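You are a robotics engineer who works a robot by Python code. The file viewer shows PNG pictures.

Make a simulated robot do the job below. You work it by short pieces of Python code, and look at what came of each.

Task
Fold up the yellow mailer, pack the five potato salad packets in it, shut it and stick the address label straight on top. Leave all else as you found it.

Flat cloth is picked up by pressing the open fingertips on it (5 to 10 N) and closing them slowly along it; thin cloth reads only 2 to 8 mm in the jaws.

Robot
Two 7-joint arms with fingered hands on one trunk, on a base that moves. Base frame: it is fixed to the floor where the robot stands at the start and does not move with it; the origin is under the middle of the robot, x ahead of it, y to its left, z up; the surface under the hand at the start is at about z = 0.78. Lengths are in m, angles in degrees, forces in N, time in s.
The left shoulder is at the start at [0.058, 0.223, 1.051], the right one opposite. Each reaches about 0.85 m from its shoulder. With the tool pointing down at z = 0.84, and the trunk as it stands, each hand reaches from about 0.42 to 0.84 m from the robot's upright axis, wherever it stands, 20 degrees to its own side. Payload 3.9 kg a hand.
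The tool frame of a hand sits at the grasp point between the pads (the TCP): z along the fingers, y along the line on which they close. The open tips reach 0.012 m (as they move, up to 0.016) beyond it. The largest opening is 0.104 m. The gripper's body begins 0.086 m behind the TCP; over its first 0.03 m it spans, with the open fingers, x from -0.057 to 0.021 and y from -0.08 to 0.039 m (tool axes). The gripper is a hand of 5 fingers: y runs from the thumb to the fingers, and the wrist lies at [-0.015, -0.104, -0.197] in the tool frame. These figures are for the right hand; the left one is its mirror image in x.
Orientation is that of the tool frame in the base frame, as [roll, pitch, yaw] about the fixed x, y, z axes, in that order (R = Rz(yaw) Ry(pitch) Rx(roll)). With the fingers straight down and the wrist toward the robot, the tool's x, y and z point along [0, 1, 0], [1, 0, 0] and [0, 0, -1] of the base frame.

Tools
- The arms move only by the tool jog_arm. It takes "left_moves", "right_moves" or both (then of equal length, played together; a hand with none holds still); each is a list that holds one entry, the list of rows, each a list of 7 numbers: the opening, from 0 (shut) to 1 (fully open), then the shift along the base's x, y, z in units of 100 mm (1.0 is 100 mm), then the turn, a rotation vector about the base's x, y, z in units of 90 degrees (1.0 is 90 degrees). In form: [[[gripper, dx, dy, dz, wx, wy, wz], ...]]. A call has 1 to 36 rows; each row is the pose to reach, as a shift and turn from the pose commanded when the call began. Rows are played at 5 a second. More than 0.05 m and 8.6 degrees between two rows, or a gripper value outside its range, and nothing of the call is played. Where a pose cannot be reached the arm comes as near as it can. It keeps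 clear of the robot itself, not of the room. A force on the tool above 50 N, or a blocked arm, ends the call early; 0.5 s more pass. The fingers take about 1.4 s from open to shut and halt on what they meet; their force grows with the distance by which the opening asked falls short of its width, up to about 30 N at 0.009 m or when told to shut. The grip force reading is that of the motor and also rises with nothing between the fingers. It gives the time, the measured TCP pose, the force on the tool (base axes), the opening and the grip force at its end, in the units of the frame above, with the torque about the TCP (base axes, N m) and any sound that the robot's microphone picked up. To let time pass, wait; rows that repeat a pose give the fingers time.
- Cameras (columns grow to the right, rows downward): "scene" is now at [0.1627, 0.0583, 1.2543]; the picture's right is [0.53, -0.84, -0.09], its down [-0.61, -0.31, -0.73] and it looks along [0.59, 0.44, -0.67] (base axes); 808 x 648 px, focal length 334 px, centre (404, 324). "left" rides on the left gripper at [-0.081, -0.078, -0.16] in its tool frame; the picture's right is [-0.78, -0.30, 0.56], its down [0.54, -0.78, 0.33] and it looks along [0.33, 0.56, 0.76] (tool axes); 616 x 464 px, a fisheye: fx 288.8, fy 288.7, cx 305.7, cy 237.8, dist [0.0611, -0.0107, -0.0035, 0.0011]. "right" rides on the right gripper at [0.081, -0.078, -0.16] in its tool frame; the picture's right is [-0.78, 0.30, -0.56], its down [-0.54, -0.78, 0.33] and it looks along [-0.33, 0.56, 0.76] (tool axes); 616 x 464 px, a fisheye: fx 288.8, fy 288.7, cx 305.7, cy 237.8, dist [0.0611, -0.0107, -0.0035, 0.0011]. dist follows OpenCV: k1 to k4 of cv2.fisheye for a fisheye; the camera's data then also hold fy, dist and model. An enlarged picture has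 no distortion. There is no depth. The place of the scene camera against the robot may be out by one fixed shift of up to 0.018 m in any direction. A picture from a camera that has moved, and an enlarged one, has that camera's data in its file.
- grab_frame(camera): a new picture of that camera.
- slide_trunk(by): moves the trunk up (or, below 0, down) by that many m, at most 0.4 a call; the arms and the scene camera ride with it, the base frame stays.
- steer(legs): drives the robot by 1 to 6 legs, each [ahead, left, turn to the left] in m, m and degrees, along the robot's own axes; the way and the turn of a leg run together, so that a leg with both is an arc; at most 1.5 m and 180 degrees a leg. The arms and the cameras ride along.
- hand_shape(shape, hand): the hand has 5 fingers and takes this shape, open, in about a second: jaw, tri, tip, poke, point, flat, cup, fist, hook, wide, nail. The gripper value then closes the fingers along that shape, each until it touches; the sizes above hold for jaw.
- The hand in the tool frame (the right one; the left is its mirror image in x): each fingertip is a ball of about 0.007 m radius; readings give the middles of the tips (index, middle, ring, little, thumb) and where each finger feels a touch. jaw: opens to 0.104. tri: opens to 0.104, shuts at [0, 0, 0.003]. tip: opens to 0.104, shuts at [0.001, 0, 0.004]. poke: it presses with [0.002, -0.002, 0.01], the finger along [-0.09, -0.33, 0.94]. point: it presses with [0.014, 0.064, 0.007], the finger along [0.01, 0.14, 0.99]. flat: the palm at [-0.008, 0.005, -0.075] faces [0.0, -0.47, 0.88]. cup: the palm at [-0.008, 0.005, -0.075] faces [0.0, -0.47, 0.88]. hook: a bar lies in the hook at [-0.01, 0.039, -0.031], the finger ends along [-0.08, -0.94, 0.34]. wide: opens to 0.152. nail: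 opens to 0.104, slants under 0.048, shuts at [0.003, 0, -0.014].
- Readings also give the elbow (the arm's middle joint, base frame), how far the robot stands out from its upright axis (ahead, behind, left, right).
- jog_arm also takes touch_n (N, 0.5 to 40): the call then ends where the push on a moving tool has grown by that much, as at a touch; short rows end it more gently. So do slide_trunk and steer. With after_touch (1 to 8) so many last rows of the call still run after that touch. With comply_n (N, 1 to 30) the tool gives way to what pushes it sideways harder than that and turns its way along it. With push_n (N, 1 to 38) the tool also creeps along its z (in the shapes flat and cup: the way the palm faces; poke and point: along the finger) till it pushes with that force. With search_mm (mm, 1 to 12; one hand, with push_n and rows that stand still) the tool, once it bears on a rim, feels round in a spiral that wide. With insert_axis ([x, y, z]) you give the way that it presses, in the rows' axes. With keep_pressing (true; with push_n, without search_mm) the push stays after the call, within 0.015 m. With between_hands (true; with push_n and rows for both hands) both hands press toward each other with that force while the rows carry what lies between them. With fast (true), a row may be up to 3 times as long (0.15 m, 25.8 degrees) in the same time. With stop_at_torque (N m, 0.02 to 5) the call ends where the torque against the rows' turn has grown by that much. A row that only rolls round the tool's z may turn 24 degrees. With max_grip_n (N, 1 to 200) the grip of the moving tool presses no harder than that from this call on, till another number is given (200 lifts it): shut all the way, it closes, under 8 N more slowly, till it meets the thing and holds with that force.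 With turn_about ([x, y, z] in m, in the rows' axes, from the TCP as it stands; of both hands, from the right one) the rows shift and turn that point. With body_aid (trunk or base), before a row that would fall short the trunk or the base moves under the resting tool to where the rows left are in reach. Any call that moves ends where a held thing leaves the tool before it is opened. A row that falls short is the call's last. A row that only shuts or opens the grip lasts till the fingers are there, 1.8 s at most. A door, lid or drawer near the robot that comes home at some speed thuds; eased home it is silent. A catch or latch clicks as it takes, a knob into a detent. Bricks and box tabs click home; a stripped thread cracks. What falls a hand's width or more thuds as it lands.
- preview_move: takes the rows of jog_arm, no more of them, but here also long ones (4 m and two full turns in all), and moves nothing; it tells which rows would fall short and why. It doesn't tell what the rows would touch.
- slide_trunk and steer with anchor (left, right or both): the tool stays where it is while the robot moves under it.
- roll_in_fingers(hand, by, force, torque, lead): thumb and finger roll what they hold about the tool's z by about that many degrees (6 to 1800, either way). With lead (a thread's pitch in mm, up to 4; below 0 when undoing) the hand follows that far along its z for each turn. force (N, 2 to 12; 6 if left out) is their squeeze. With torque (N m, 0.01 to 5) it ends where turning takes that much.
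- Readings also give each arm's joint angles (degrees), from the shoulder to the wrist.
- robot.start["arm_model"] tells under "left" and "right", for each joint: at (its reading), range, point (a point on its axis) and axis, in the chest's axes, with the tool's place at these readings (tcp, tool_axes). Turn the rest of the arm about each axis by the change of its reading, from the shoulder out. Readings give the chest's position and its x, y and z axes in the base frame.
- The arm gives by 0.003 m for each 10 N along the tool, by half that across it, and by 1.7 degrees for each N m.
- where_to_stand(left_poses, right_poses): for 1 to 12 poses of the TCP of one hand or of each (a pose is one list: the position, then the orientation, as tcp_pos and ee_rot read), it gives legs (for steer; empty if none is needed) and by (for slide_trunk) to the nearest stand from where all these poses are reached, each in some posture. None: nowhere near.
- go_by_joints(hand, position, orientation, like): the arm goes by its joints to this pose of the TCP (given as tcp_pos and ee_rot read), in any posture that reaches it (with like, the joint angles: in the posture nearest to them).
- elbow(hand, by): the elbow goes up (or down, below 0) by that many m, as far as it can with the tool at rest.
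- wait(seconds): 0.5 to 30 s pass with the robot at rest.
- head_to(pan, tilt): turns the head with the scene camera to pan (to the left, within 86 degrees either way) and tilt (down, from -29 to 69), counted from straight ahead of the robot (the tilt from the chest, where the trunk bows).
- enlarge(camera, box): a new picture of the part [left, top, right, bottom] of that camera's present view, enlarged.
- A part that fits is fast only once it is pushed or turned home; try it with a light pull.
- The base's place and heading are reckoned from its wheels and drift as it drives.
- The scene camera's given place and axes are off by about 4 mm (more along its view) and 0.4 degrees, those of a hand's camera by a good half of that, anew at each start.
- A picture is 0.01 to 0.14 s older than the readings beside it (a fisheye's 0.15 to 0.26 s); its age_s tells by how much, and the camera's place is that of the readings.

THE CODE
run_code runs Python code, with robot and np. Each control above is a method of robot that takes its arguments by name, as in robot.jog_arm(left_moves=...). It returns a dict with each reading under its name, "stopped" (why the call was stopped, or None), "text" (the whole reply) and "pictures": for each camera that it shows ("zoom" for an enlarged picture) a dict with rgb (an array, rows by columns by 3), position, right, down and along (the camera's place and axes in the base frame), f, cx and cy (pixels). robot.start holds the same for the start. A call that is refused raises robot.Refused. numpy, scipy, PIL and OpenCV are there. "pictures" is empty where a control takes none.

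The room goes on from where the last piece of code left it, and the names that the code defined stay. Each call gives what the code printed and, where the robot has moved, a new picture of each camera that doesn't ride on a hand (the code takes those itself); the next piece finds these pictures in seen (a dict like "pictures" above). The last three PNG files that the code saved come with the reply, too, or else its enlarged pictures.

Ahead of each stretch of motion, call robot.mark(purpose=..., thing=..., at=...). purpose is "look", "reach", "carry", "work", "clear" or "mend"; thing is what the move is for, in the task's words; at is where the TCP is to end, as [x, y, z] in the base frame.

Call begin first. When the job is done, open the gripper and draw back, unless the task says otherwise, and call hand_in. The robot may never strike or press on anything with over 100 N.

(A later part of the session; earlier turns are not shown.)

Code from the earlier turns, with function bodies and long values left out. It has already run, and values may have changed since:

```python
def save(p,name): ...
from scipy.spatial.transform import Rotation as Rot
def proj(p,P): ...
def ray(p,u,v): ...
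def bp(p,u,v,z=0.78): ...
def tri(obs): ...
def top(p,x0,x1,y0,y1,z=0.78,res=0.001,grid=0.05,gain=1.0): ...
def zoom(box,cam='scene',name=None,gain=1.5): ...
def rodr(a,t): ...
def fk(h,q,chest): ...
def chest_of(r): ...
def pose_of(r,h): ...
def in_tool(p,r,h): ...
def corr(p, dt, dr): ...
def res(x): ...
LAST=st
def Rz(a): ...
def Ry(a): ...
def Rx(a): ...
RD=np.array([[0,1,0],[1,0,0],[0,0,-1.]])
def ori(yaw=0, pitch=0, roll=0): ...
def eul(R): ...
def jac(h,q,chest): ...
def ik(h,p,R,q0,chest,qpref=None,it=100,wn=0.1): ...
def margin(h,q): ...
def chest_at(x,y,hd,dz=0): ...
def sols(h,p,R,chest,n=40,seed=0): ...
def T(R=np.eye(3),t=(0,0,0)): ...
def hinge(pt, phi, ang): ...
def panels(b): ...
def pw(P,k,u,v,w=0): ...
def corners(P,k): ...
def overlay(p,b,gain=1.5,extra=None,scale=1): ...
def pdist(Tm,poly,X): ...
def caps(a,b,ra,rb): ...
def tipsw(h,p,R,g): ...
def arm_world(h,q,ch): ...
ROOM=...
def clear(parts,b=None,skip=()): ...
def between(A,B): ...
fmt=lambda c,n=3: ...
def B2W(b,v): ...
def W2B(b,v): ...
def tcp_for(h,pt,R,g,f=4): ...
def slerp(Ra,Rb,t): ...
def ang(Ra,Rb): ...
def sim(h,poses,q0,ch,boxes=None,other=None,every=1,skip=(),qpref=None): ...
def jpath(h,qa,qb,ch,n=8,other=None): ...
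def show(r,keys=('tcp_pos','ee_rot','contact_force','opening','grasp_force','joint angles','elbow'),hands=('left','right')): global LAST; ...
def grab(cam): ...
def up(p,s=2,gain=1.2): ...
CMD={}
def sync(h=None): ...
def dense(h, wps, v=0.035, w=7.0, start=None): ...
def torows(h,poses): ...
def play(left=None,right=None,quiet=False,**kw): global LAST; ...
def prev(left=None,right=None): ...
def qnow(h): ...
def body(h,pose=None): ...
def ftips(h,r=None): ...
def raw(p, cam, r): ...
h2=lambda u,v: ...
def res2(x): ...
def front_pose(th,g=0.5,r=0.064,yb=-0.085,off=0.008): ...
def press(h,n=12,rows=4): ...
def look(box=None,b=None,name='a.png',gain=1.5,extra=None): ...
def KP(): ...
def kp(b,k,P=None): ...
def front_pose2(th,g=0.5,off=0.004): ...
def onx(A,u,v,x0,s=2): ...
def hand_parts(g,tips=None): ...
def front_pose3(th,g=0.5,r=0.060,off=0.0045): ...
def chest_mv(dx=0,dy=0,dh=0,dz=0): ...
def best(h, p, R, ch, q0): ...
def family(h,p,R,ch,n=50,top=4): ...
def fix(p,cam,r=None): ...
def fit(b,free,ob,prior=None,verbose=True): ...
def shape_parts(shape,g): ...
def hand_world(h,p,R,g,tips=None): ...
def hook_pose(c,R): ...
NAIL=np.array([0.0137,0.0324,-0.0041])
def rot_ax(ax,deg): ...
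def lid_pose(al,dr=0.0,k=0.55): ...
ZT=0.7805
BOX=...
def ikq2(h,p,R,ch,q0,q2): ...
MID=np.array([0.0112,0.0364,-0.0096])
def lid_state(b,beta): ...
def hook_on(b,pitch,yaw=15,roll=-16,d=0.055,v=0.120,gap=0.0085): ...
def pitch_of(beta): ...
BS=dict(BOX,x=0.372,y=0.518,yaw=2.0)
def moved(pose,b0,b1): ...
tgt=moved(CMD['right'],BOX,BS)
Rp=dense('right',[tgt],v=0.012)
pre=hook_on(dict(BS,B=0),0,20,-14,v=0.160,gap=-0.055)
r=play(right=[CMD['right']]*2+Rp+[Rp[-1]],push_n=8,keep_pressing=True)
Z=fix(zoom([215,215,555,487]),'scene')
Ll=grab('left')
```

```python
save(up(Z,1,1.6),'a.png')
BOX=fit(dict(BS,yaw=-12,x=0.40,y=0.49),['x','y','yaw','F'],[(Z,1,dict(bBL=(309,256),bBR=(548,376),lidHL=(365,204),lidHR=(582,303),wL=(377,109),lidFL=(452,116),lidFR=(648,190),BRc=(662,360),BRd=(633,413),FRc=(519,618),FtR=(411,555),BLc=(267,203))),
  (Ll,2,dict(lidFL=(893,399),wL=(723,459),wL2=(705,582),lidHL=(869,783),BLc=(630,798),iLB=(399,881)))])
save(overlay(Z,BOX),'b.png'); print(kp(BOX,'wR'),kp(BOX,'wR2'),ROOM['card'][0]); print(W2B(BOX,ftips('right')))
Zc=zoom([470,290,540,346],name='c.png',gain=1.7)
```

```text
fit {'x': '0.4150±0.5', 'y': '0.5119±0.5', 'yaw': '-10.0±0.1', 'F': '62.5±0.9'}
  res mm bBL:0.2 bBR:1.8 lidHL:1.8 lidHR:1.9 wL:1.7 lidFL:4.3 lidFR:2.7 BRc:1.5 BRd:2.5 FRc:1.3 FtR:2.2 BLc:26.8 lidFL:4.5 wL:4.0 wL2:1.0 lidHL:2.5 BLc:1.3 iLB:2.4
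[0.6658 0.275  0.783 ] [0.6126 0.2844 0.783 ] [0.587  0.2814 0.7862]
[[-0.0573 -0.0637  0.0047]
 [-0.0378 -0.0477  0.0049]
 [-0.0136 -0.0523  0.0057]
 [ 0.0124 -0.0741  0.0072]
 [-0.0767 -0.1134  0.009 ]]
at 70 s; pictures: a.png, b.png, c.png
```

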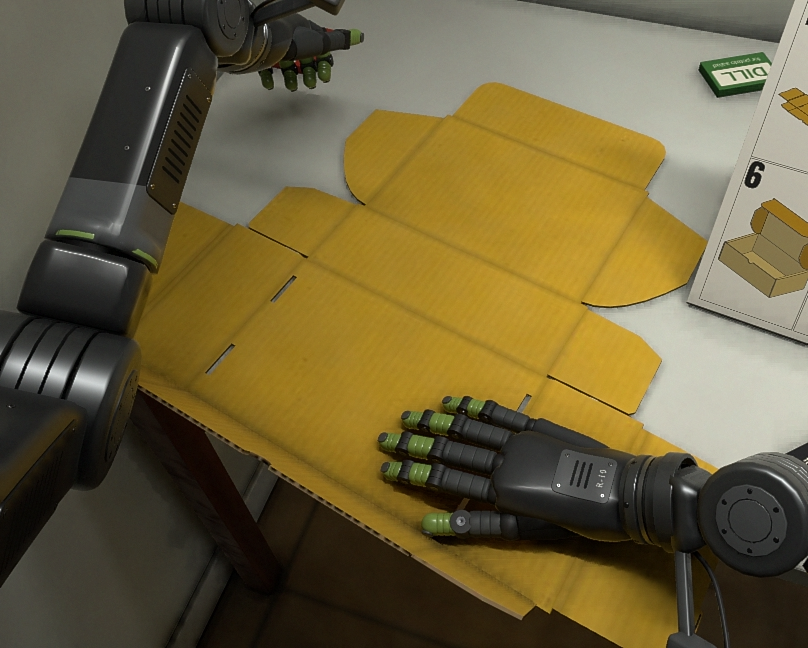

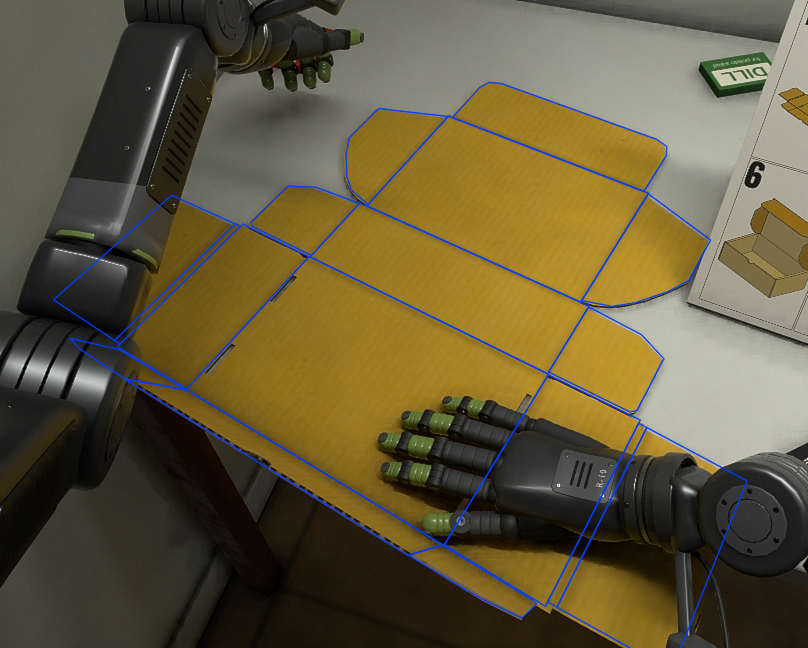

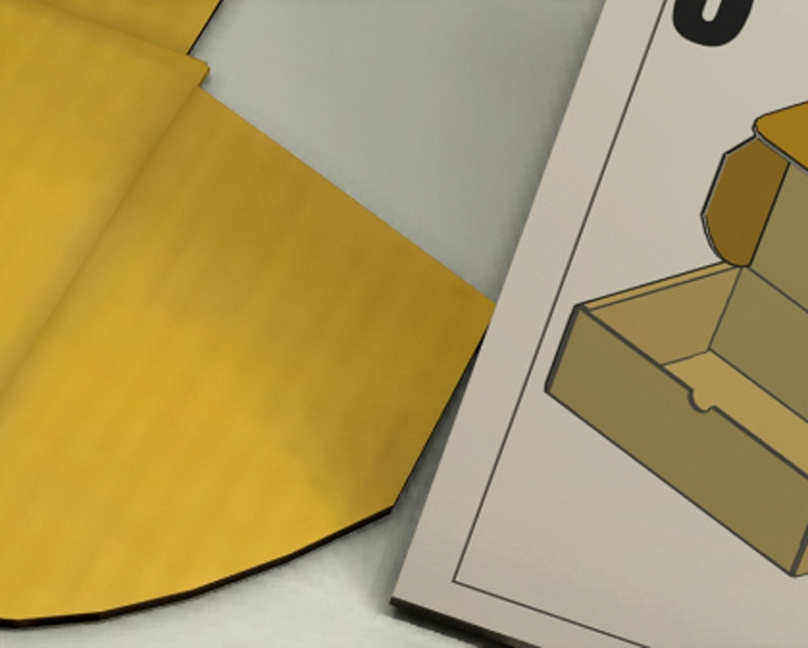

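```python
BOX['F']=70
piv=np.array([0.36,0.43,0])
def turned(b,deg):
    c=piv+Rz(deg)@(np.array([b['x'],b['y'],0])-piv); return dict(b,x=c[0],y=c[1],yaw=b['yaw']+deg)
def nail_pose(b,gap,h,yaw=20,roll=-8,pitch=5):
    P=panels(b); ce=pw(P,'wL',0.052,-0.1328); n=Rz(b['yaw']+23)@[1,0,0]; c=ce+n*gap; c[2]=ZT+h
    R=Rz(b['yaw']+yaw)@Rx(roll)@Ry(-pitch)@RD
    return c-R@NAIL,R,1.0
a1=nail_pose(BOX,0.016,0.035); a2=nail_pose(BOX,0.010,0.004)
Lp=dense('left',[a1,a2],v=0.025)
sim('left',Lp[-1:],qnow('left'),chest_of(LAST),BOX)
robot.mark(purpose='mend',thing='mailer (square it up)',at=nail_pose(turned(BOX,11.5),0,0)[0].tolist())
r=play(left=Lp)
pull=[nail_pose(BOX,0.010,0.002),nail_pose(BOX,0.008,0.002),nail_pose(BOX,0.004,0.002),nail_pose(BOX,0.0,0.002)]+[nail_pose(turned(BOX,d),-0.0005,0.002) for d in np.linspace(1.3,11.5,9)]
r=play(left=pull+[pull[-1]],push_n=2.5); print(r['right_contact_force'],r['right_tcp_pos'])
BS=turned(BOX,11.5)
Z=fix(zoom([215,215,555,487]),'scene'); save(overlay(Z,BS),'a.png'); Ll=grab('left'); save(overlay(Ll,BS,1.2,scale=2),'b.png')
```

```text
0 [0.718 0.609 0.78 ] e0 [ 46  18  -7  54  22 -54   7] m41 | mid/table:2 ring/wL:4 ring/table:6 mid/wL:7
t 72.5 stopped: None
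  left tcp_pos [0.7183, 0.6076, 0.7812] ee_rot [175.0, 7.9, 100.2] contact [0.4, -0.5, 0.2] opening 0.0398 grasp_f 0.0 joint a [45.8, 18.3, -7.1, 54.8, 21.0, -54.9, 7.9] elbow [0.2898, 0.592, 0.9446]
  > right_touch: [[0.0123, 0.0936, -0.0202], [-0.0109, 0.1042, -0.0147], [-0.0333, 0.0963, -0.0198], -, [0.0474, 0.0585, -0.0398]]
  > left joints allow a turn about the tool's z of: [40.0, -70.0]
  [left off target by 4.7 mm 0.9 deg -> resync]
t 75.9 stopped: None
  left tcp_pos [0.6672, 0.6682, 0.7763] ee_rot [174.3, 8.1, 110.8] contact [3.1, -1.7, 6.1] opening 0.0399 grasp_f 0.2 joint a [35.1, 22.8, -1.6, 68.7, 16.1, -58.8, 18.1] elbow [0.2412, 0.6225, 0.9145]
  > left_touch: [-, [0.0149, 0.0331, -0.0029], [0.0315, 0.027, -0.0091], -, -]
  > right_touch: [[0.0108, 0.0941, -0.0196], [-0.0114, 0.104, -0.0144], [-0.0335, 0.0962, -0.0192], -, [0.0483, 0.0575, -0.0395]]
  > left joints allow a turn about the tool's z of: [70.0, -80.0]
[-3.0, -0.9, 9.1] [0.3562, 0.3828, 0.7249]
at 76 s; pictures: scene, a.png, b.png
```

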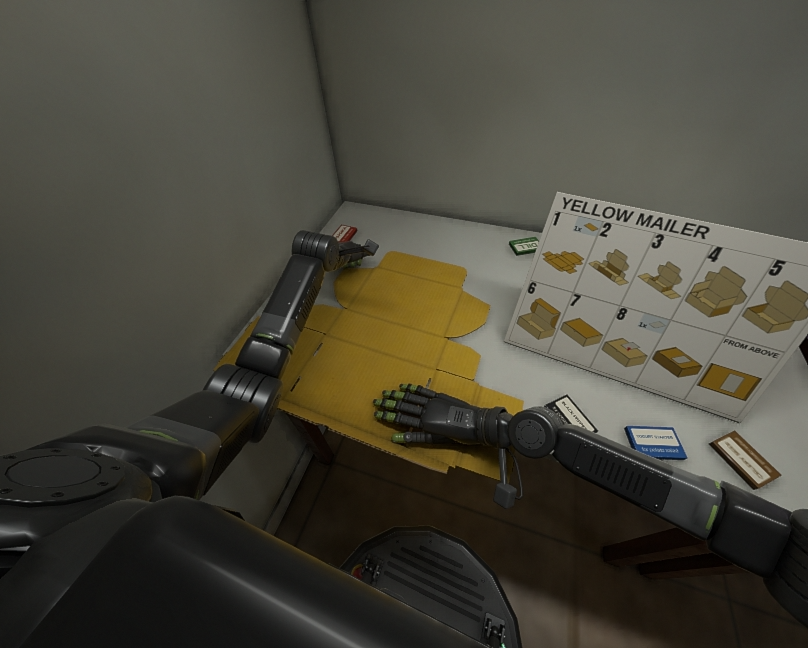

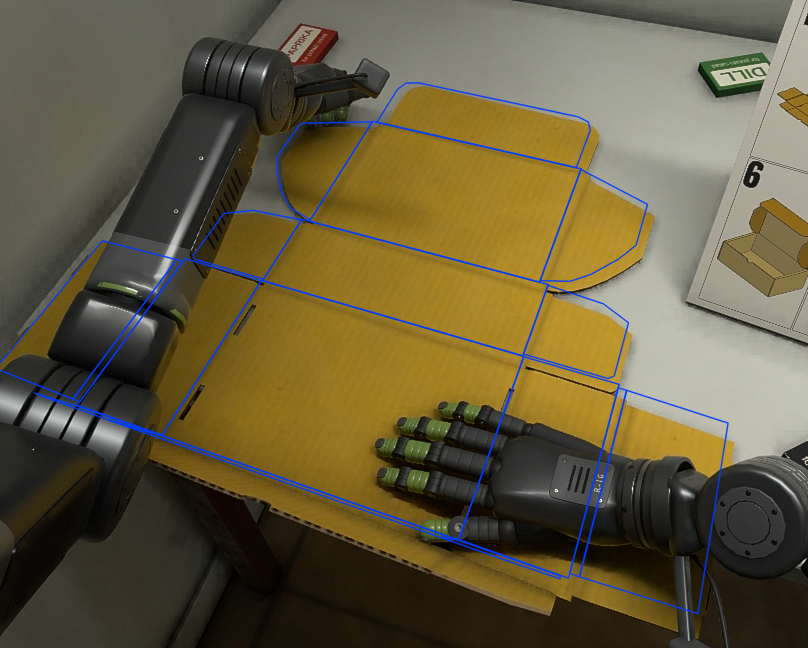

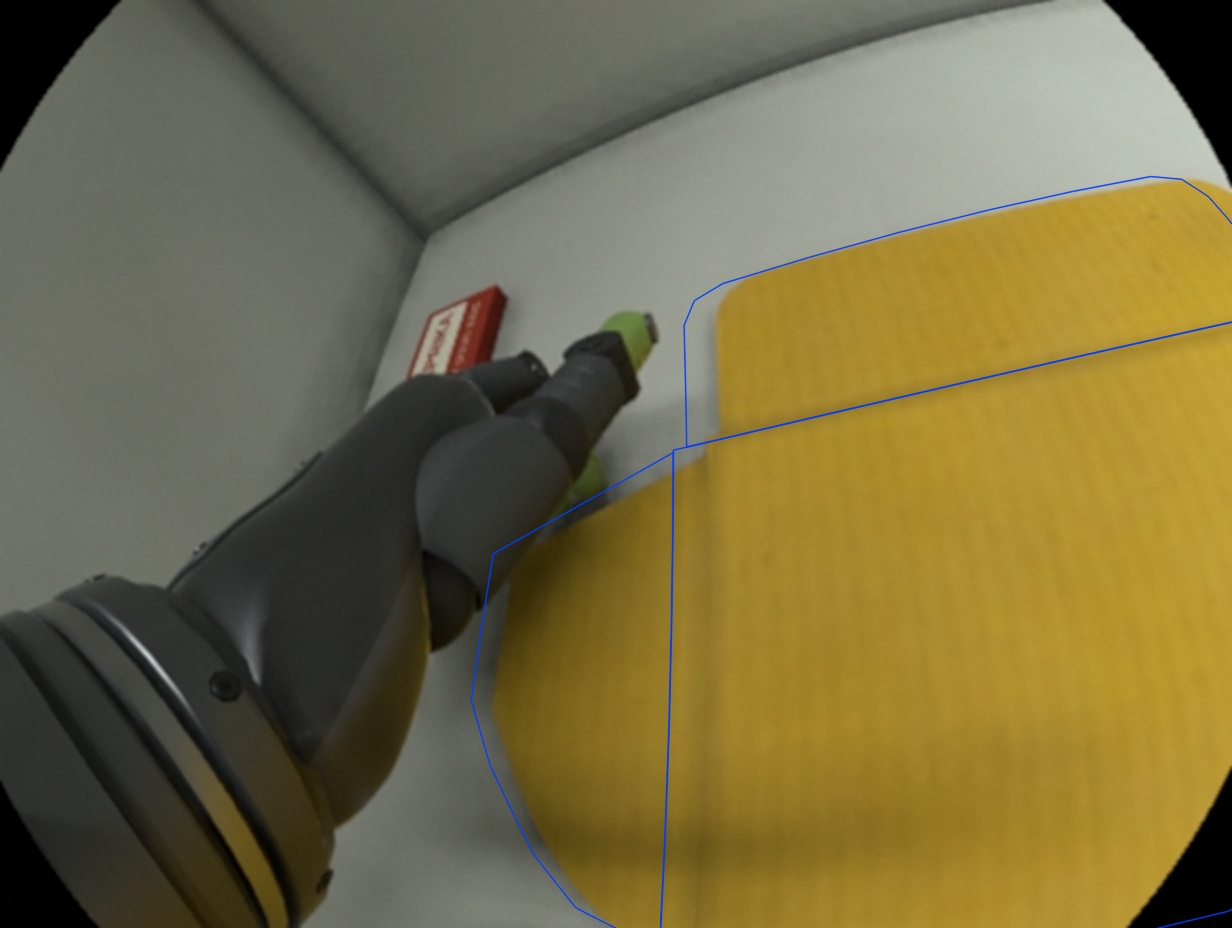

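```python
save(up(Z,1,1.6),'a.png'); Rr=grab('right'); save(up(Rr,2,1.4),'c.png')
BOX=fit(dict(BS),['x','y','yaw','F'],[(Z,1,dict(bBL=(263,283),bBR=(526,367),lidHR=(547,291),wR=(654,215),BRc=(633,335),FRc=(552,615),FtR=(420,569),notchR=(270,510),oRF=(571,601))),
  (Ll,2,dict(lidFL=(707,444),wL2=(491,707)))])
print(fmt(clear(body('left'),BOX),6)); print(W2B(BOX,ftips('right')))
```

```text
fit {'x': '0.3920±0.6', 'y': '0.5170±0.6', 'yaw': '-0.0±0.1', 'F': '60.0±0.7'}
  res mm bBL:2.6 bBR:1.3 lidHR:1.7 wR:1.6 BRc:0.6 FRc:2.1 FtR:6.5 notchR:1.5 oRF:3.5 lidFL:1.6 wL2:1.6
mid/table:-1 ring/wL:-1 mid/wL:2 ring/table:3 idx/wL:5 fore/F:6
[[-0.0502 -0.0573  0.0055]
 [-0.0287 -0.0466  0.0045]
 [-0.0065 -0.0537  0.0052]
 [ 0.0162 -0.0802  0.0068]
 [-0.0784 -0.1043  0.0075]]
at 76 s; pictures: a.png, c.png
```

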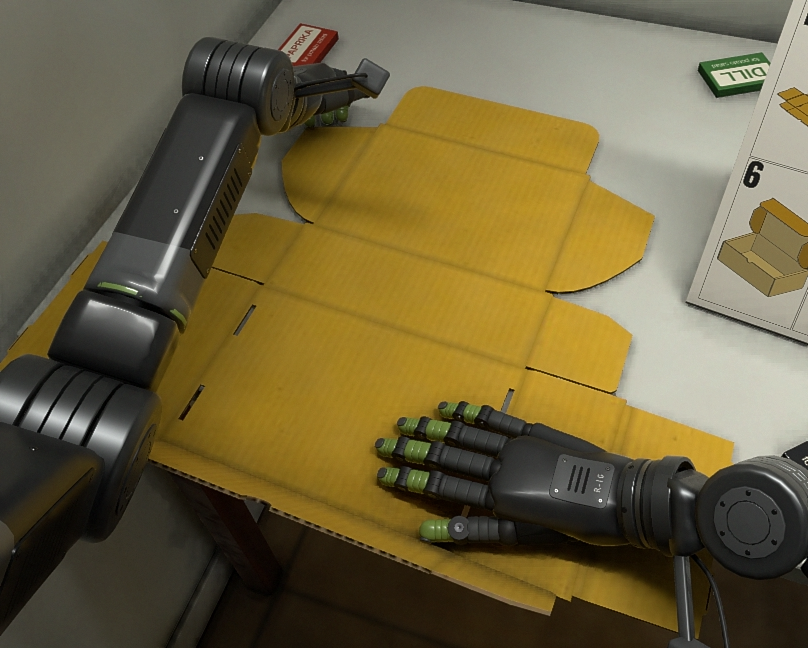

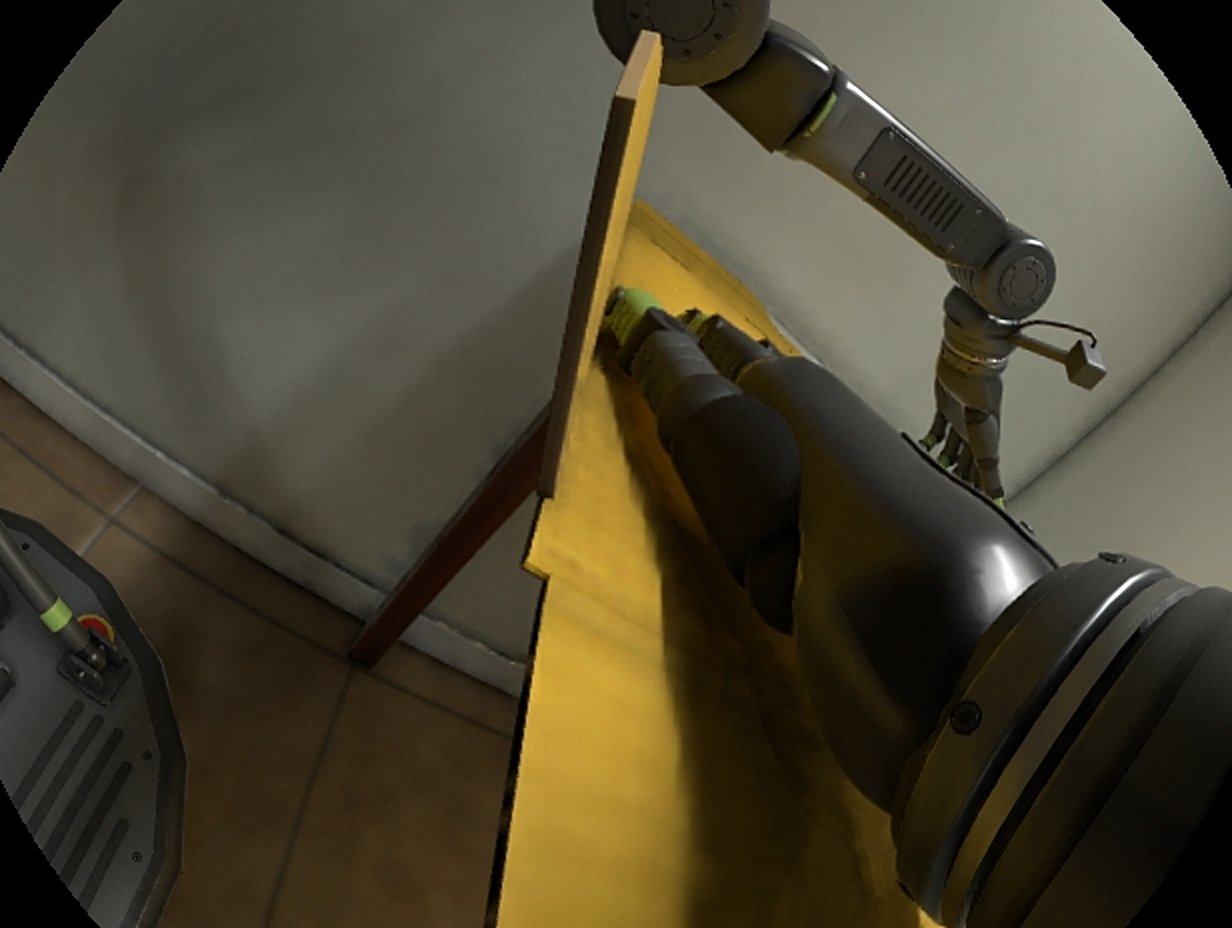

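```python
sync()
eu=np.array([-0.058,1,0]); eu/=np.linalg.norm(eu); e0=np.array([0.3937-0.058*0.43,0.43,ZT])
def about(pose,pt,ax,deg):
    p,R,g=pose; Q_=rot_ax(ax,deg); return pt+Q_@(p-pt),Q_@R,g
R_flat0=CMD['right']
back=nail_pose(BOX,0.020,0.008,yaw=20,roll=-12,pitch=2)
robot.mark(purpose='work',thing='mailer (tip it over the table edge to lift the lid)',at=about(R_flat0,e0,eu,-11)[0].tolist())
Lp=dense('left',[(back[0],back[1],1,3)]); Rp=[R_flat0]*2+[about(R_flat0,e0,eu,-d) for d in (2,4,6,8,9.5,11)]
r=play(left=Lp,right=Rp)
Z=fix(zoom([215,205,555,477]),'scene'); save(up(Z,1,1.6),'a.png'); Ll=grab('left'); save(up(Ll),'b.png'); Rr=grab('right'); save(up(Rr,2,1.4),'c.png')
```

```text
t 78.9 stopped: None
  left tcp_pos [0.6818, 0.6724, 0.7791] ee_rot [178.9, 11.9, 110.7] contact [0.6, -0.3, 0.3] opening 0.0397 grasp_f 0.1 joint a [41.3, 23.1, -1.0, 59.8, 22.2, -60.2, 13.6] elbow [0.263, 0.6225, 0.9363]
  right tcp_pos [0.3667, 0.3835, 0.7233] ee_rot [155.1, 11.3, -178.5] contact [-2.6, 1.1, 8.5] opening 0.0 grasp_f 0.0 joint a [51.2, 25.1, -94.5, 96.0, 77.3, -13.3, -44.1] elbow [0.2887, -0.0753, 0.9584]
  > right_touch: [[0.0121, 0.095, -0.0215], [-0.0105, 0.1038, -0.0152], [-0.0328, 0.0946, -0.0184], -, [0.0434, 0.0553, -0.0404]]
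  > left joints allow a turn about the tool's z of: [50.0, -70.0]
  > right joints allow a turn about the tool's z of: [0.0, 0.0]
at 79 s; pictures: scene, a.png, b.png, c.png
```

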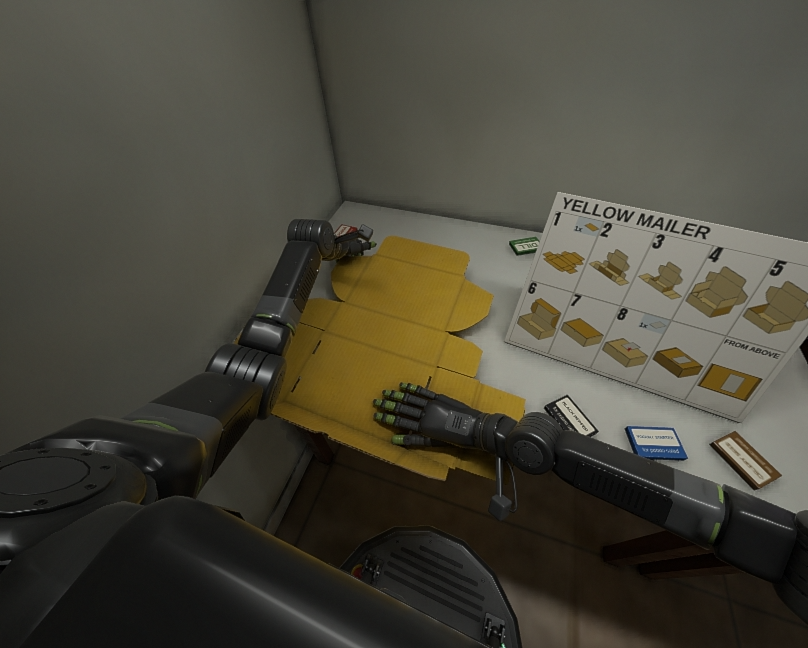

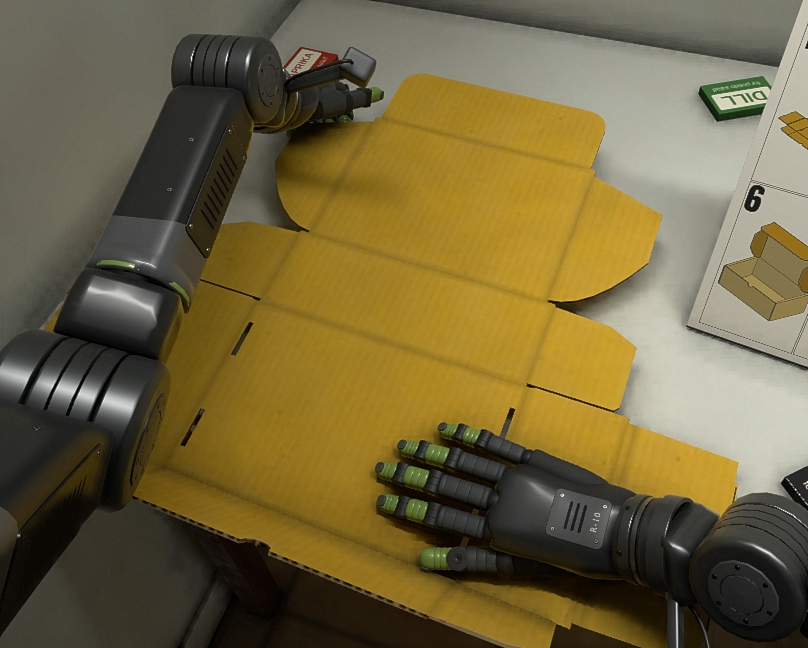

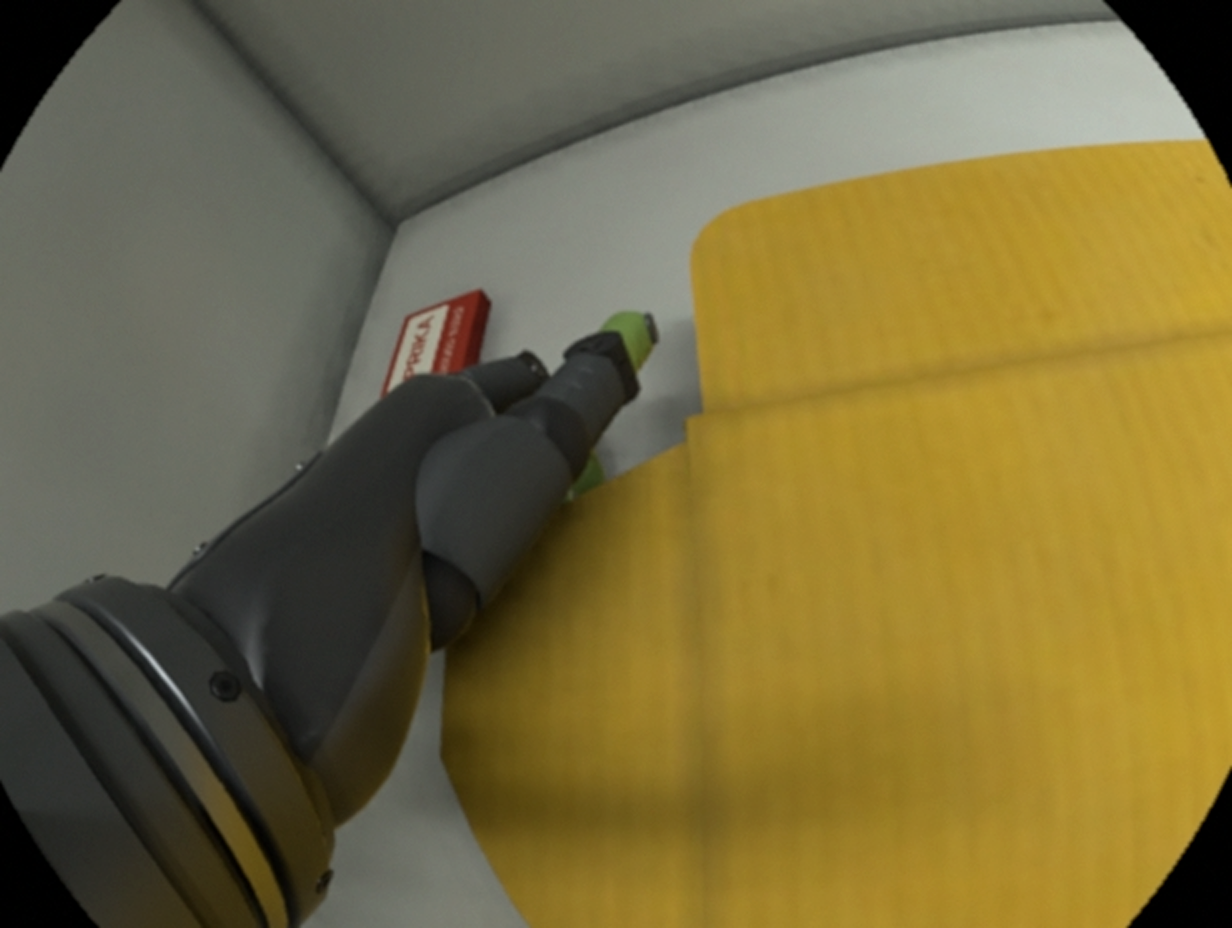

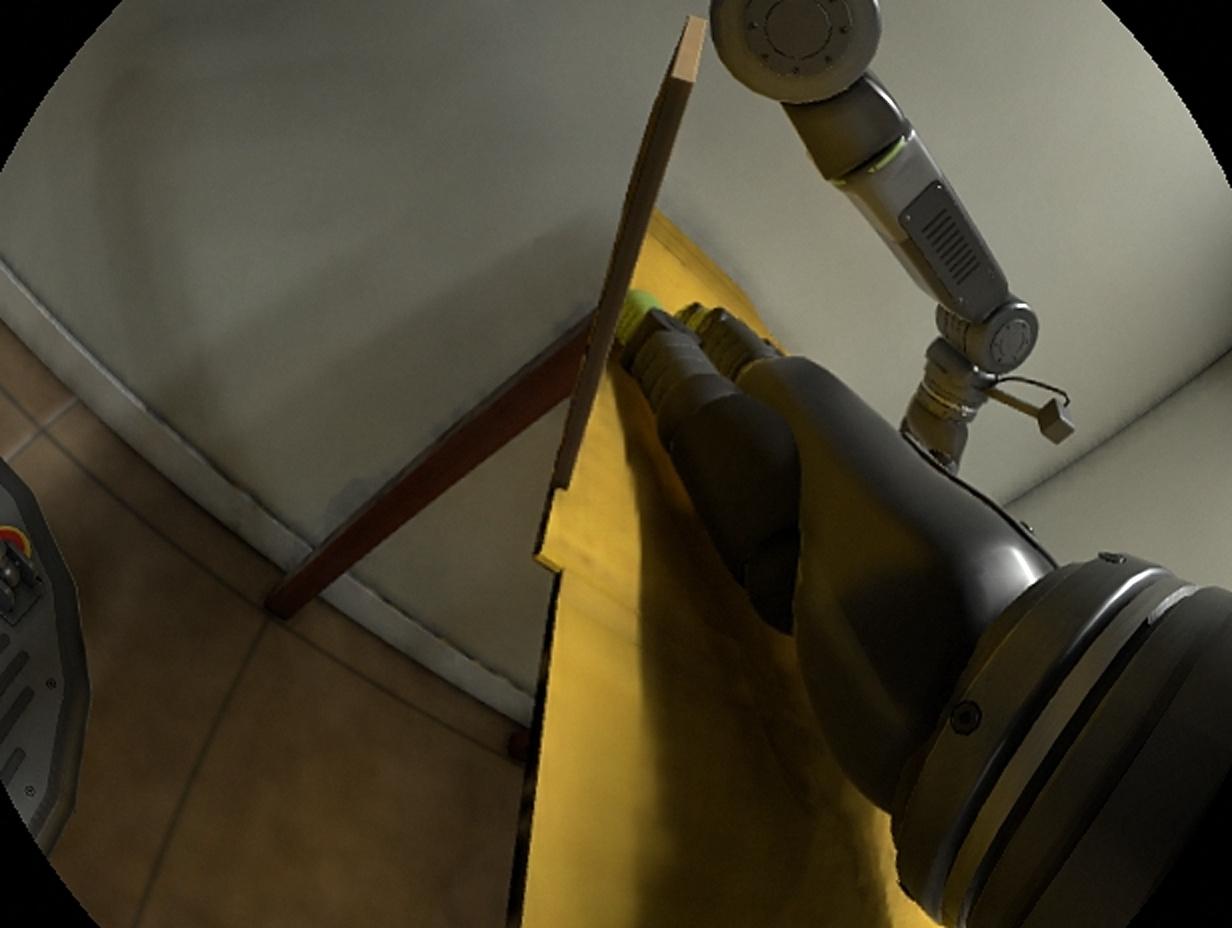

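```python
BT_=fit(dict(BOX,pitch=-7,F=70),['x','y','z','yaw','pitch','roll','B','lid','F'],[(Z,1,dict(bBL=(259,299),bBR=(528,384),lidHR=(548,301),lidHL=(309,231),lidFL=(378,118),lidFR=(595,170),wR=(663,215),BRc=(636,347),oRF=(570,629),oRB=(629,418),iRB=(739,462),bFL=(168,468),notchR=(268,552),FtR=(430,616))),
  (Ll,2,dict(lidFL=(686,418),wL2=(441,755))),(Rr,2,dict(oRF=(536,556),FRc=(684,80)))],prior={'lid':2})
save(overlay(Ll,BT_,1.2,scale=2),'b.png')
P=panels(BT_); print('wing far edge',pw(P,'wL',0.052,-0.1328),kp(BT_,'wL'),kp(BT_,'lidFL')); print(ftips('left'))
```

```text
fit {'x': '0.3890±0.6', 'y': '0.5163±0.5', 'z': '0.7876±1.1', 'yaw': '-0.2±0.1', 'pitch': '-8.9±0.7', 'roll': '0.3±0.3', 'B': '-1.2±1.7', 'lid': '-0.8±1.5', 'F': '64.5±1.3'}
  res mm bBL:1.8 bBR:0.7 lidHR:0.2 lidHL:1.3 lidFL:1.3 lidFR:1.7 wR:0.6 BRc:1.5 oRF:1.2 oRB:1.3 iRB:0.1 bFL:2.9 notchR:0.7 FtR:1.5 lidFL:1.9 wL2:1.4 oRF:0.7 FRc:1.7
wing far edge [0.6838 0.6843 0.8282] [0.6751 0.7048 0.8273] [0.7067 0.6322 0.8308]
[[0.714  0.6798 0.7972]
 [0.7123 0.6964 0.7882]
 [0.6988 0.7114 0.79  ]
 [0.6831 0.7273 0.799 ]
 [0.7412 0.6519 0.8302]]
at 79 s; pictures: b.png
```

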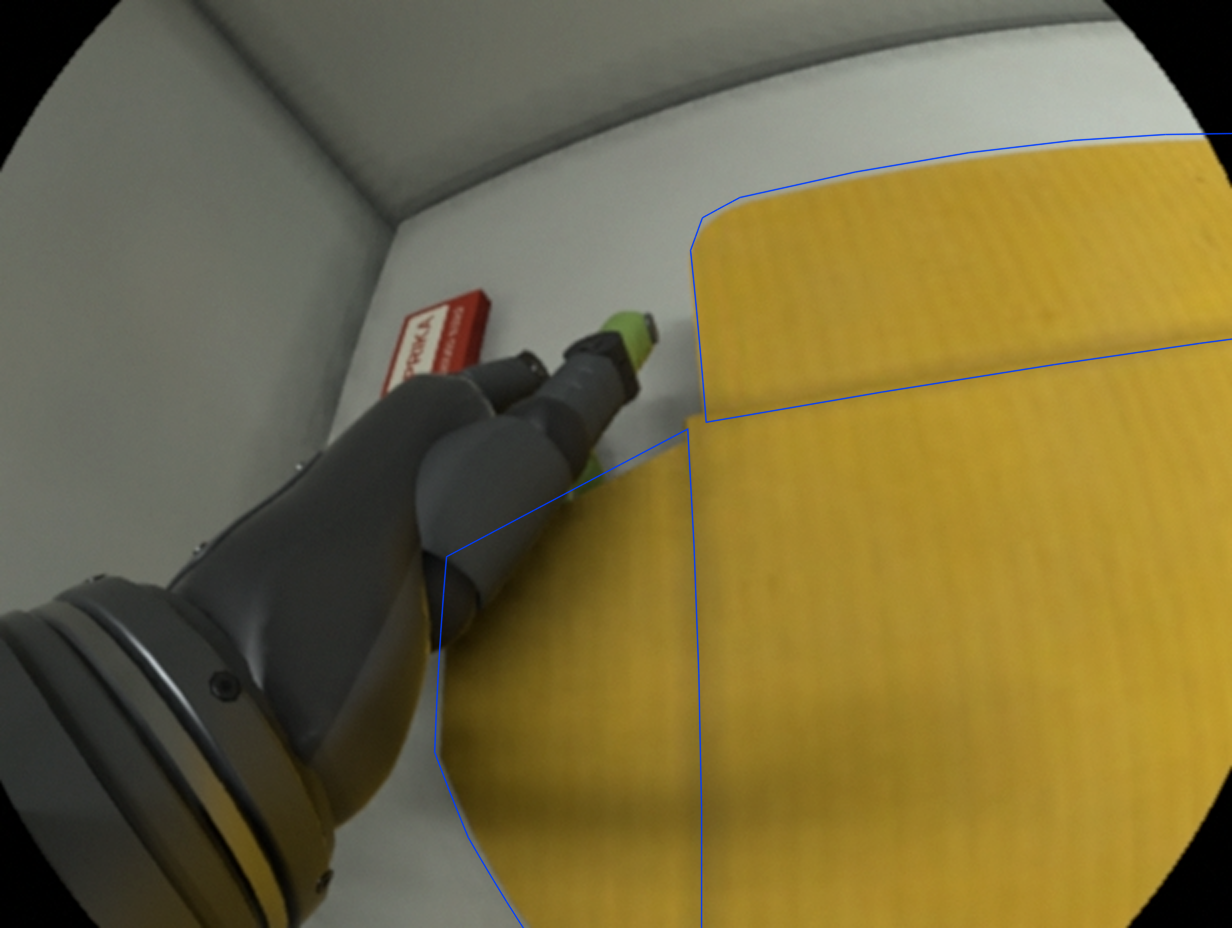

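```python
Rh_=Rz(20)@Rx(-15)@Ry(0)@RD
def at_mid(c,R): return np.array(c)-R@MID,R,1.0
h1=at_mid([0.706,0.695,0.803],Rh_); h2=at_mid([0.668,0.6875,0.806],Rh_); h3=at_mid([0.668,0.6875,0.812],Rh_)
for h_ in (h1,h2,h3): print(fmt(clear(hand_world('left',*h_),BT_),6))
robot.mark(purpose='reach',thing="mailer's lid (hook under its wing)",at=h3[0].tolist())
r=play(left=dense('left',[h1+(2,),h2+(4,),h3+(1,)]))
Rp=[about(R_flat0,e0,eu,-d) for d in (8,5,2,0,-2,-3)]
robot.mark(purpose='work',thing="mailer's base (hold it down)",at=Rp[-1][0].tolist())
r=play(right=Rp+[Rp[-1]]); print(r['left_contact_force'])
Z=fix(zoom([215,205,555,477]),'scene'); save(up(Z,1,1.6),'a.png'); Ll=grab('left'); save(up(Ll),'b.png')
```

```text
mid/table:14 ring/table:16 idx/wL:18 lit/wL:19 thumb/tuck:21 ring/wL:21
idx/wL:-7 mid/wL:-1 ring/wL:-1 lit/wL:8 thumb/wL:15 mid/table:17
idx/wL:-8 ring/wL:-3 mid/wL:-2 lit/wL:6 thumb/wL:21 mid/table:23
t 80.9 stopped: None
  left tcp_pos [0.6375, 0.6661, 0.7995] ee_rot [-179.2, 14.5, 110.6] contact [2.0, 1.2, 0.1] opening 0.0397 grasp_f 0.1 joint a [33.5, 25.4, 2.6, 74.8, 26.1, -69.3, 16.3] elbow [0.2288, 0.6366, 0.9146]
  > left_touch: [[-0.0109, 0.0491, -0.0389], -, -, -, -]
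  > right_touch: [[0.012, 0.0944, -0.0199], [-0.0107, 0.1043, -0.0143], [-0.0329, 0.0968, -0.0192], -, -]
  > left joints allow a turn about the tool's z of: [70.0, -100.0]
t 82.8 stopped: None
  right tcp_pos [0.355, 0.3847, 0.7264] ee_rot [155.3, -2.3, -178.1] contact [-0.5, -2.1, 9.5] opening 0.0002 grasp_f 0.0 joint a [51.6, 24.1, -92.0, 92.7, 100.4, -21.3, -54.6] elbow [0.2886, -0.0664, 0.9573]
  > left_touch: [[-0.0111, 0.0475, -0.038], -, -, -, -]
  > right_touch: [-, [-0.0107, 0.104, -0.0143], [-0.0331, 0.0952, -0.0203], [-0.0543, 0.0742, -0.0333], -]
  > right joints allow a turn about the tool's z of: [0.0, -170.0]
[1.7, 0.4, -0.7]
at 83 s; pictures: scene, a.png, b.png
```

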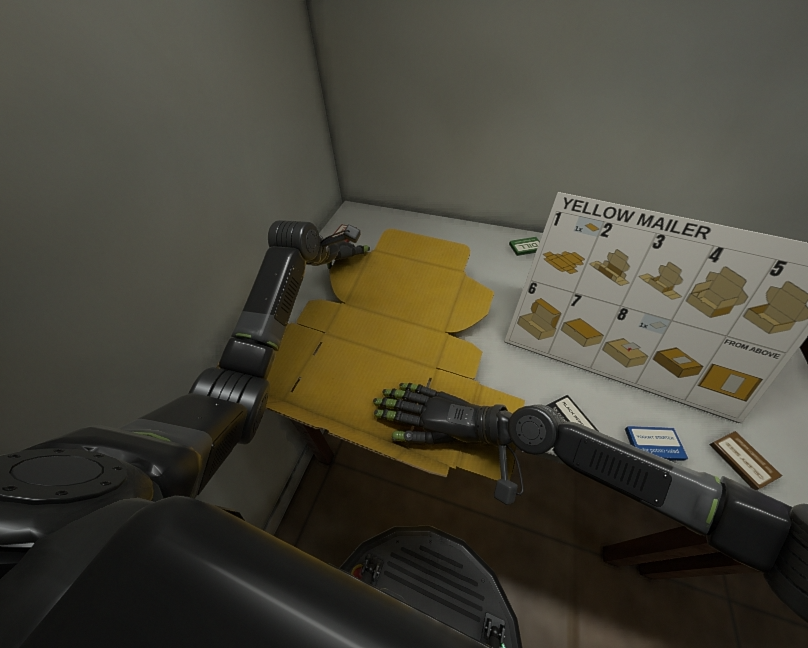

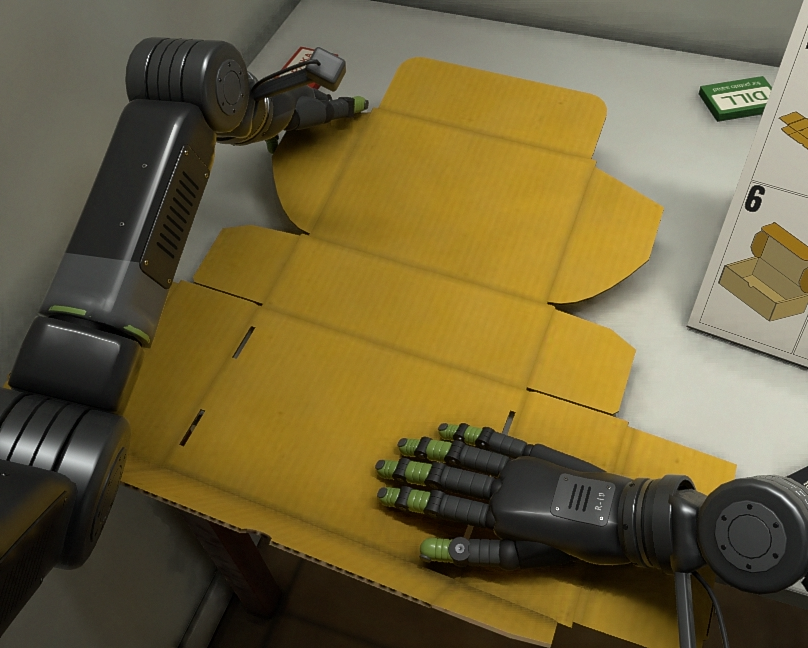

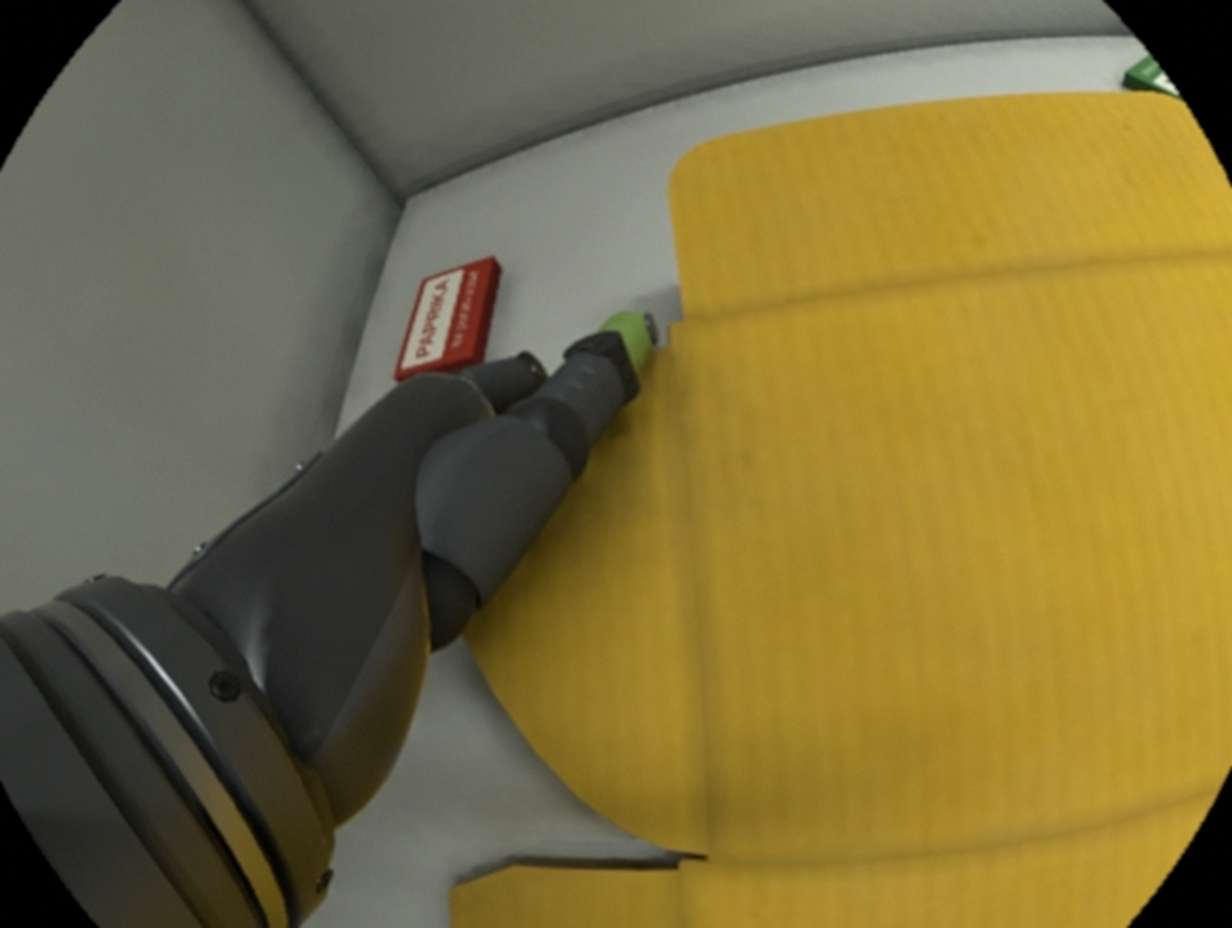

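```python
pl,Rl,_=CMD['left']; pr_,Rr_,_=CMD['right']; Rflat=about(R_flat0,e0,eu,-0.5)[1]
robot.mark(purpose='carry',thing='mailer (back onto the table)',at=(pr_+[0.075,0,0]).tolist())
r=play(left=dense('left',[(pl+[0.073,0,0],None,None,9)]),right=dense('right',[(pr_+[0.076,0.0,0],Rflat,None,9)]))
Z=fix(zoom([215,195,555,467]),'scene'); save(up(Z,1,1.6),'a.png'); Ll=grab('left'); save(up(Ll),'b.png')
```

```text
t 86.0 stopped: None
  left tcp_pos [0.7102, 0.6653, 0.7985] ee_rot [-179.0, 14.6, 110.7] contact [-0.4, -1.1, -0.5] opening 0.0397 grasp_f 0.1 joint a [49.8, 21.9, -1.7, 49.4, 24.2, -59.9, 11.1] elbow [0.2987, 0.6162, 0.9675]
  right tcp_pos [0.4326, 0.3849, 0.7259] ee_rot [155.3, 1.1, -178.0] contact [-2.6, -0.2, 8.6] opening 0.0961 grasp_f 0.0 joint a [50.4, 18.9, -82.1, 78.0, 110.4, -31.6, -71.3] elbow [0.296, -0.0382, 0.9501]
  > left_touch: [[-0.0088, 0.039, -0.0246], -, -, -, -]
  > right_touch: [[0.0124, 0.0931, -0.0202], [-0.0108, 0.1038, -0.0151], [-0.0317, 0.0951, -0.0193], -, -]
  > left joints allow a turn about the tool's z of: [40.0, -60.0]
  > right joints allow a turn about the tool's z of: [10.0, -130.0]
at 86 s; pictures: scene, a.png, b.png
```

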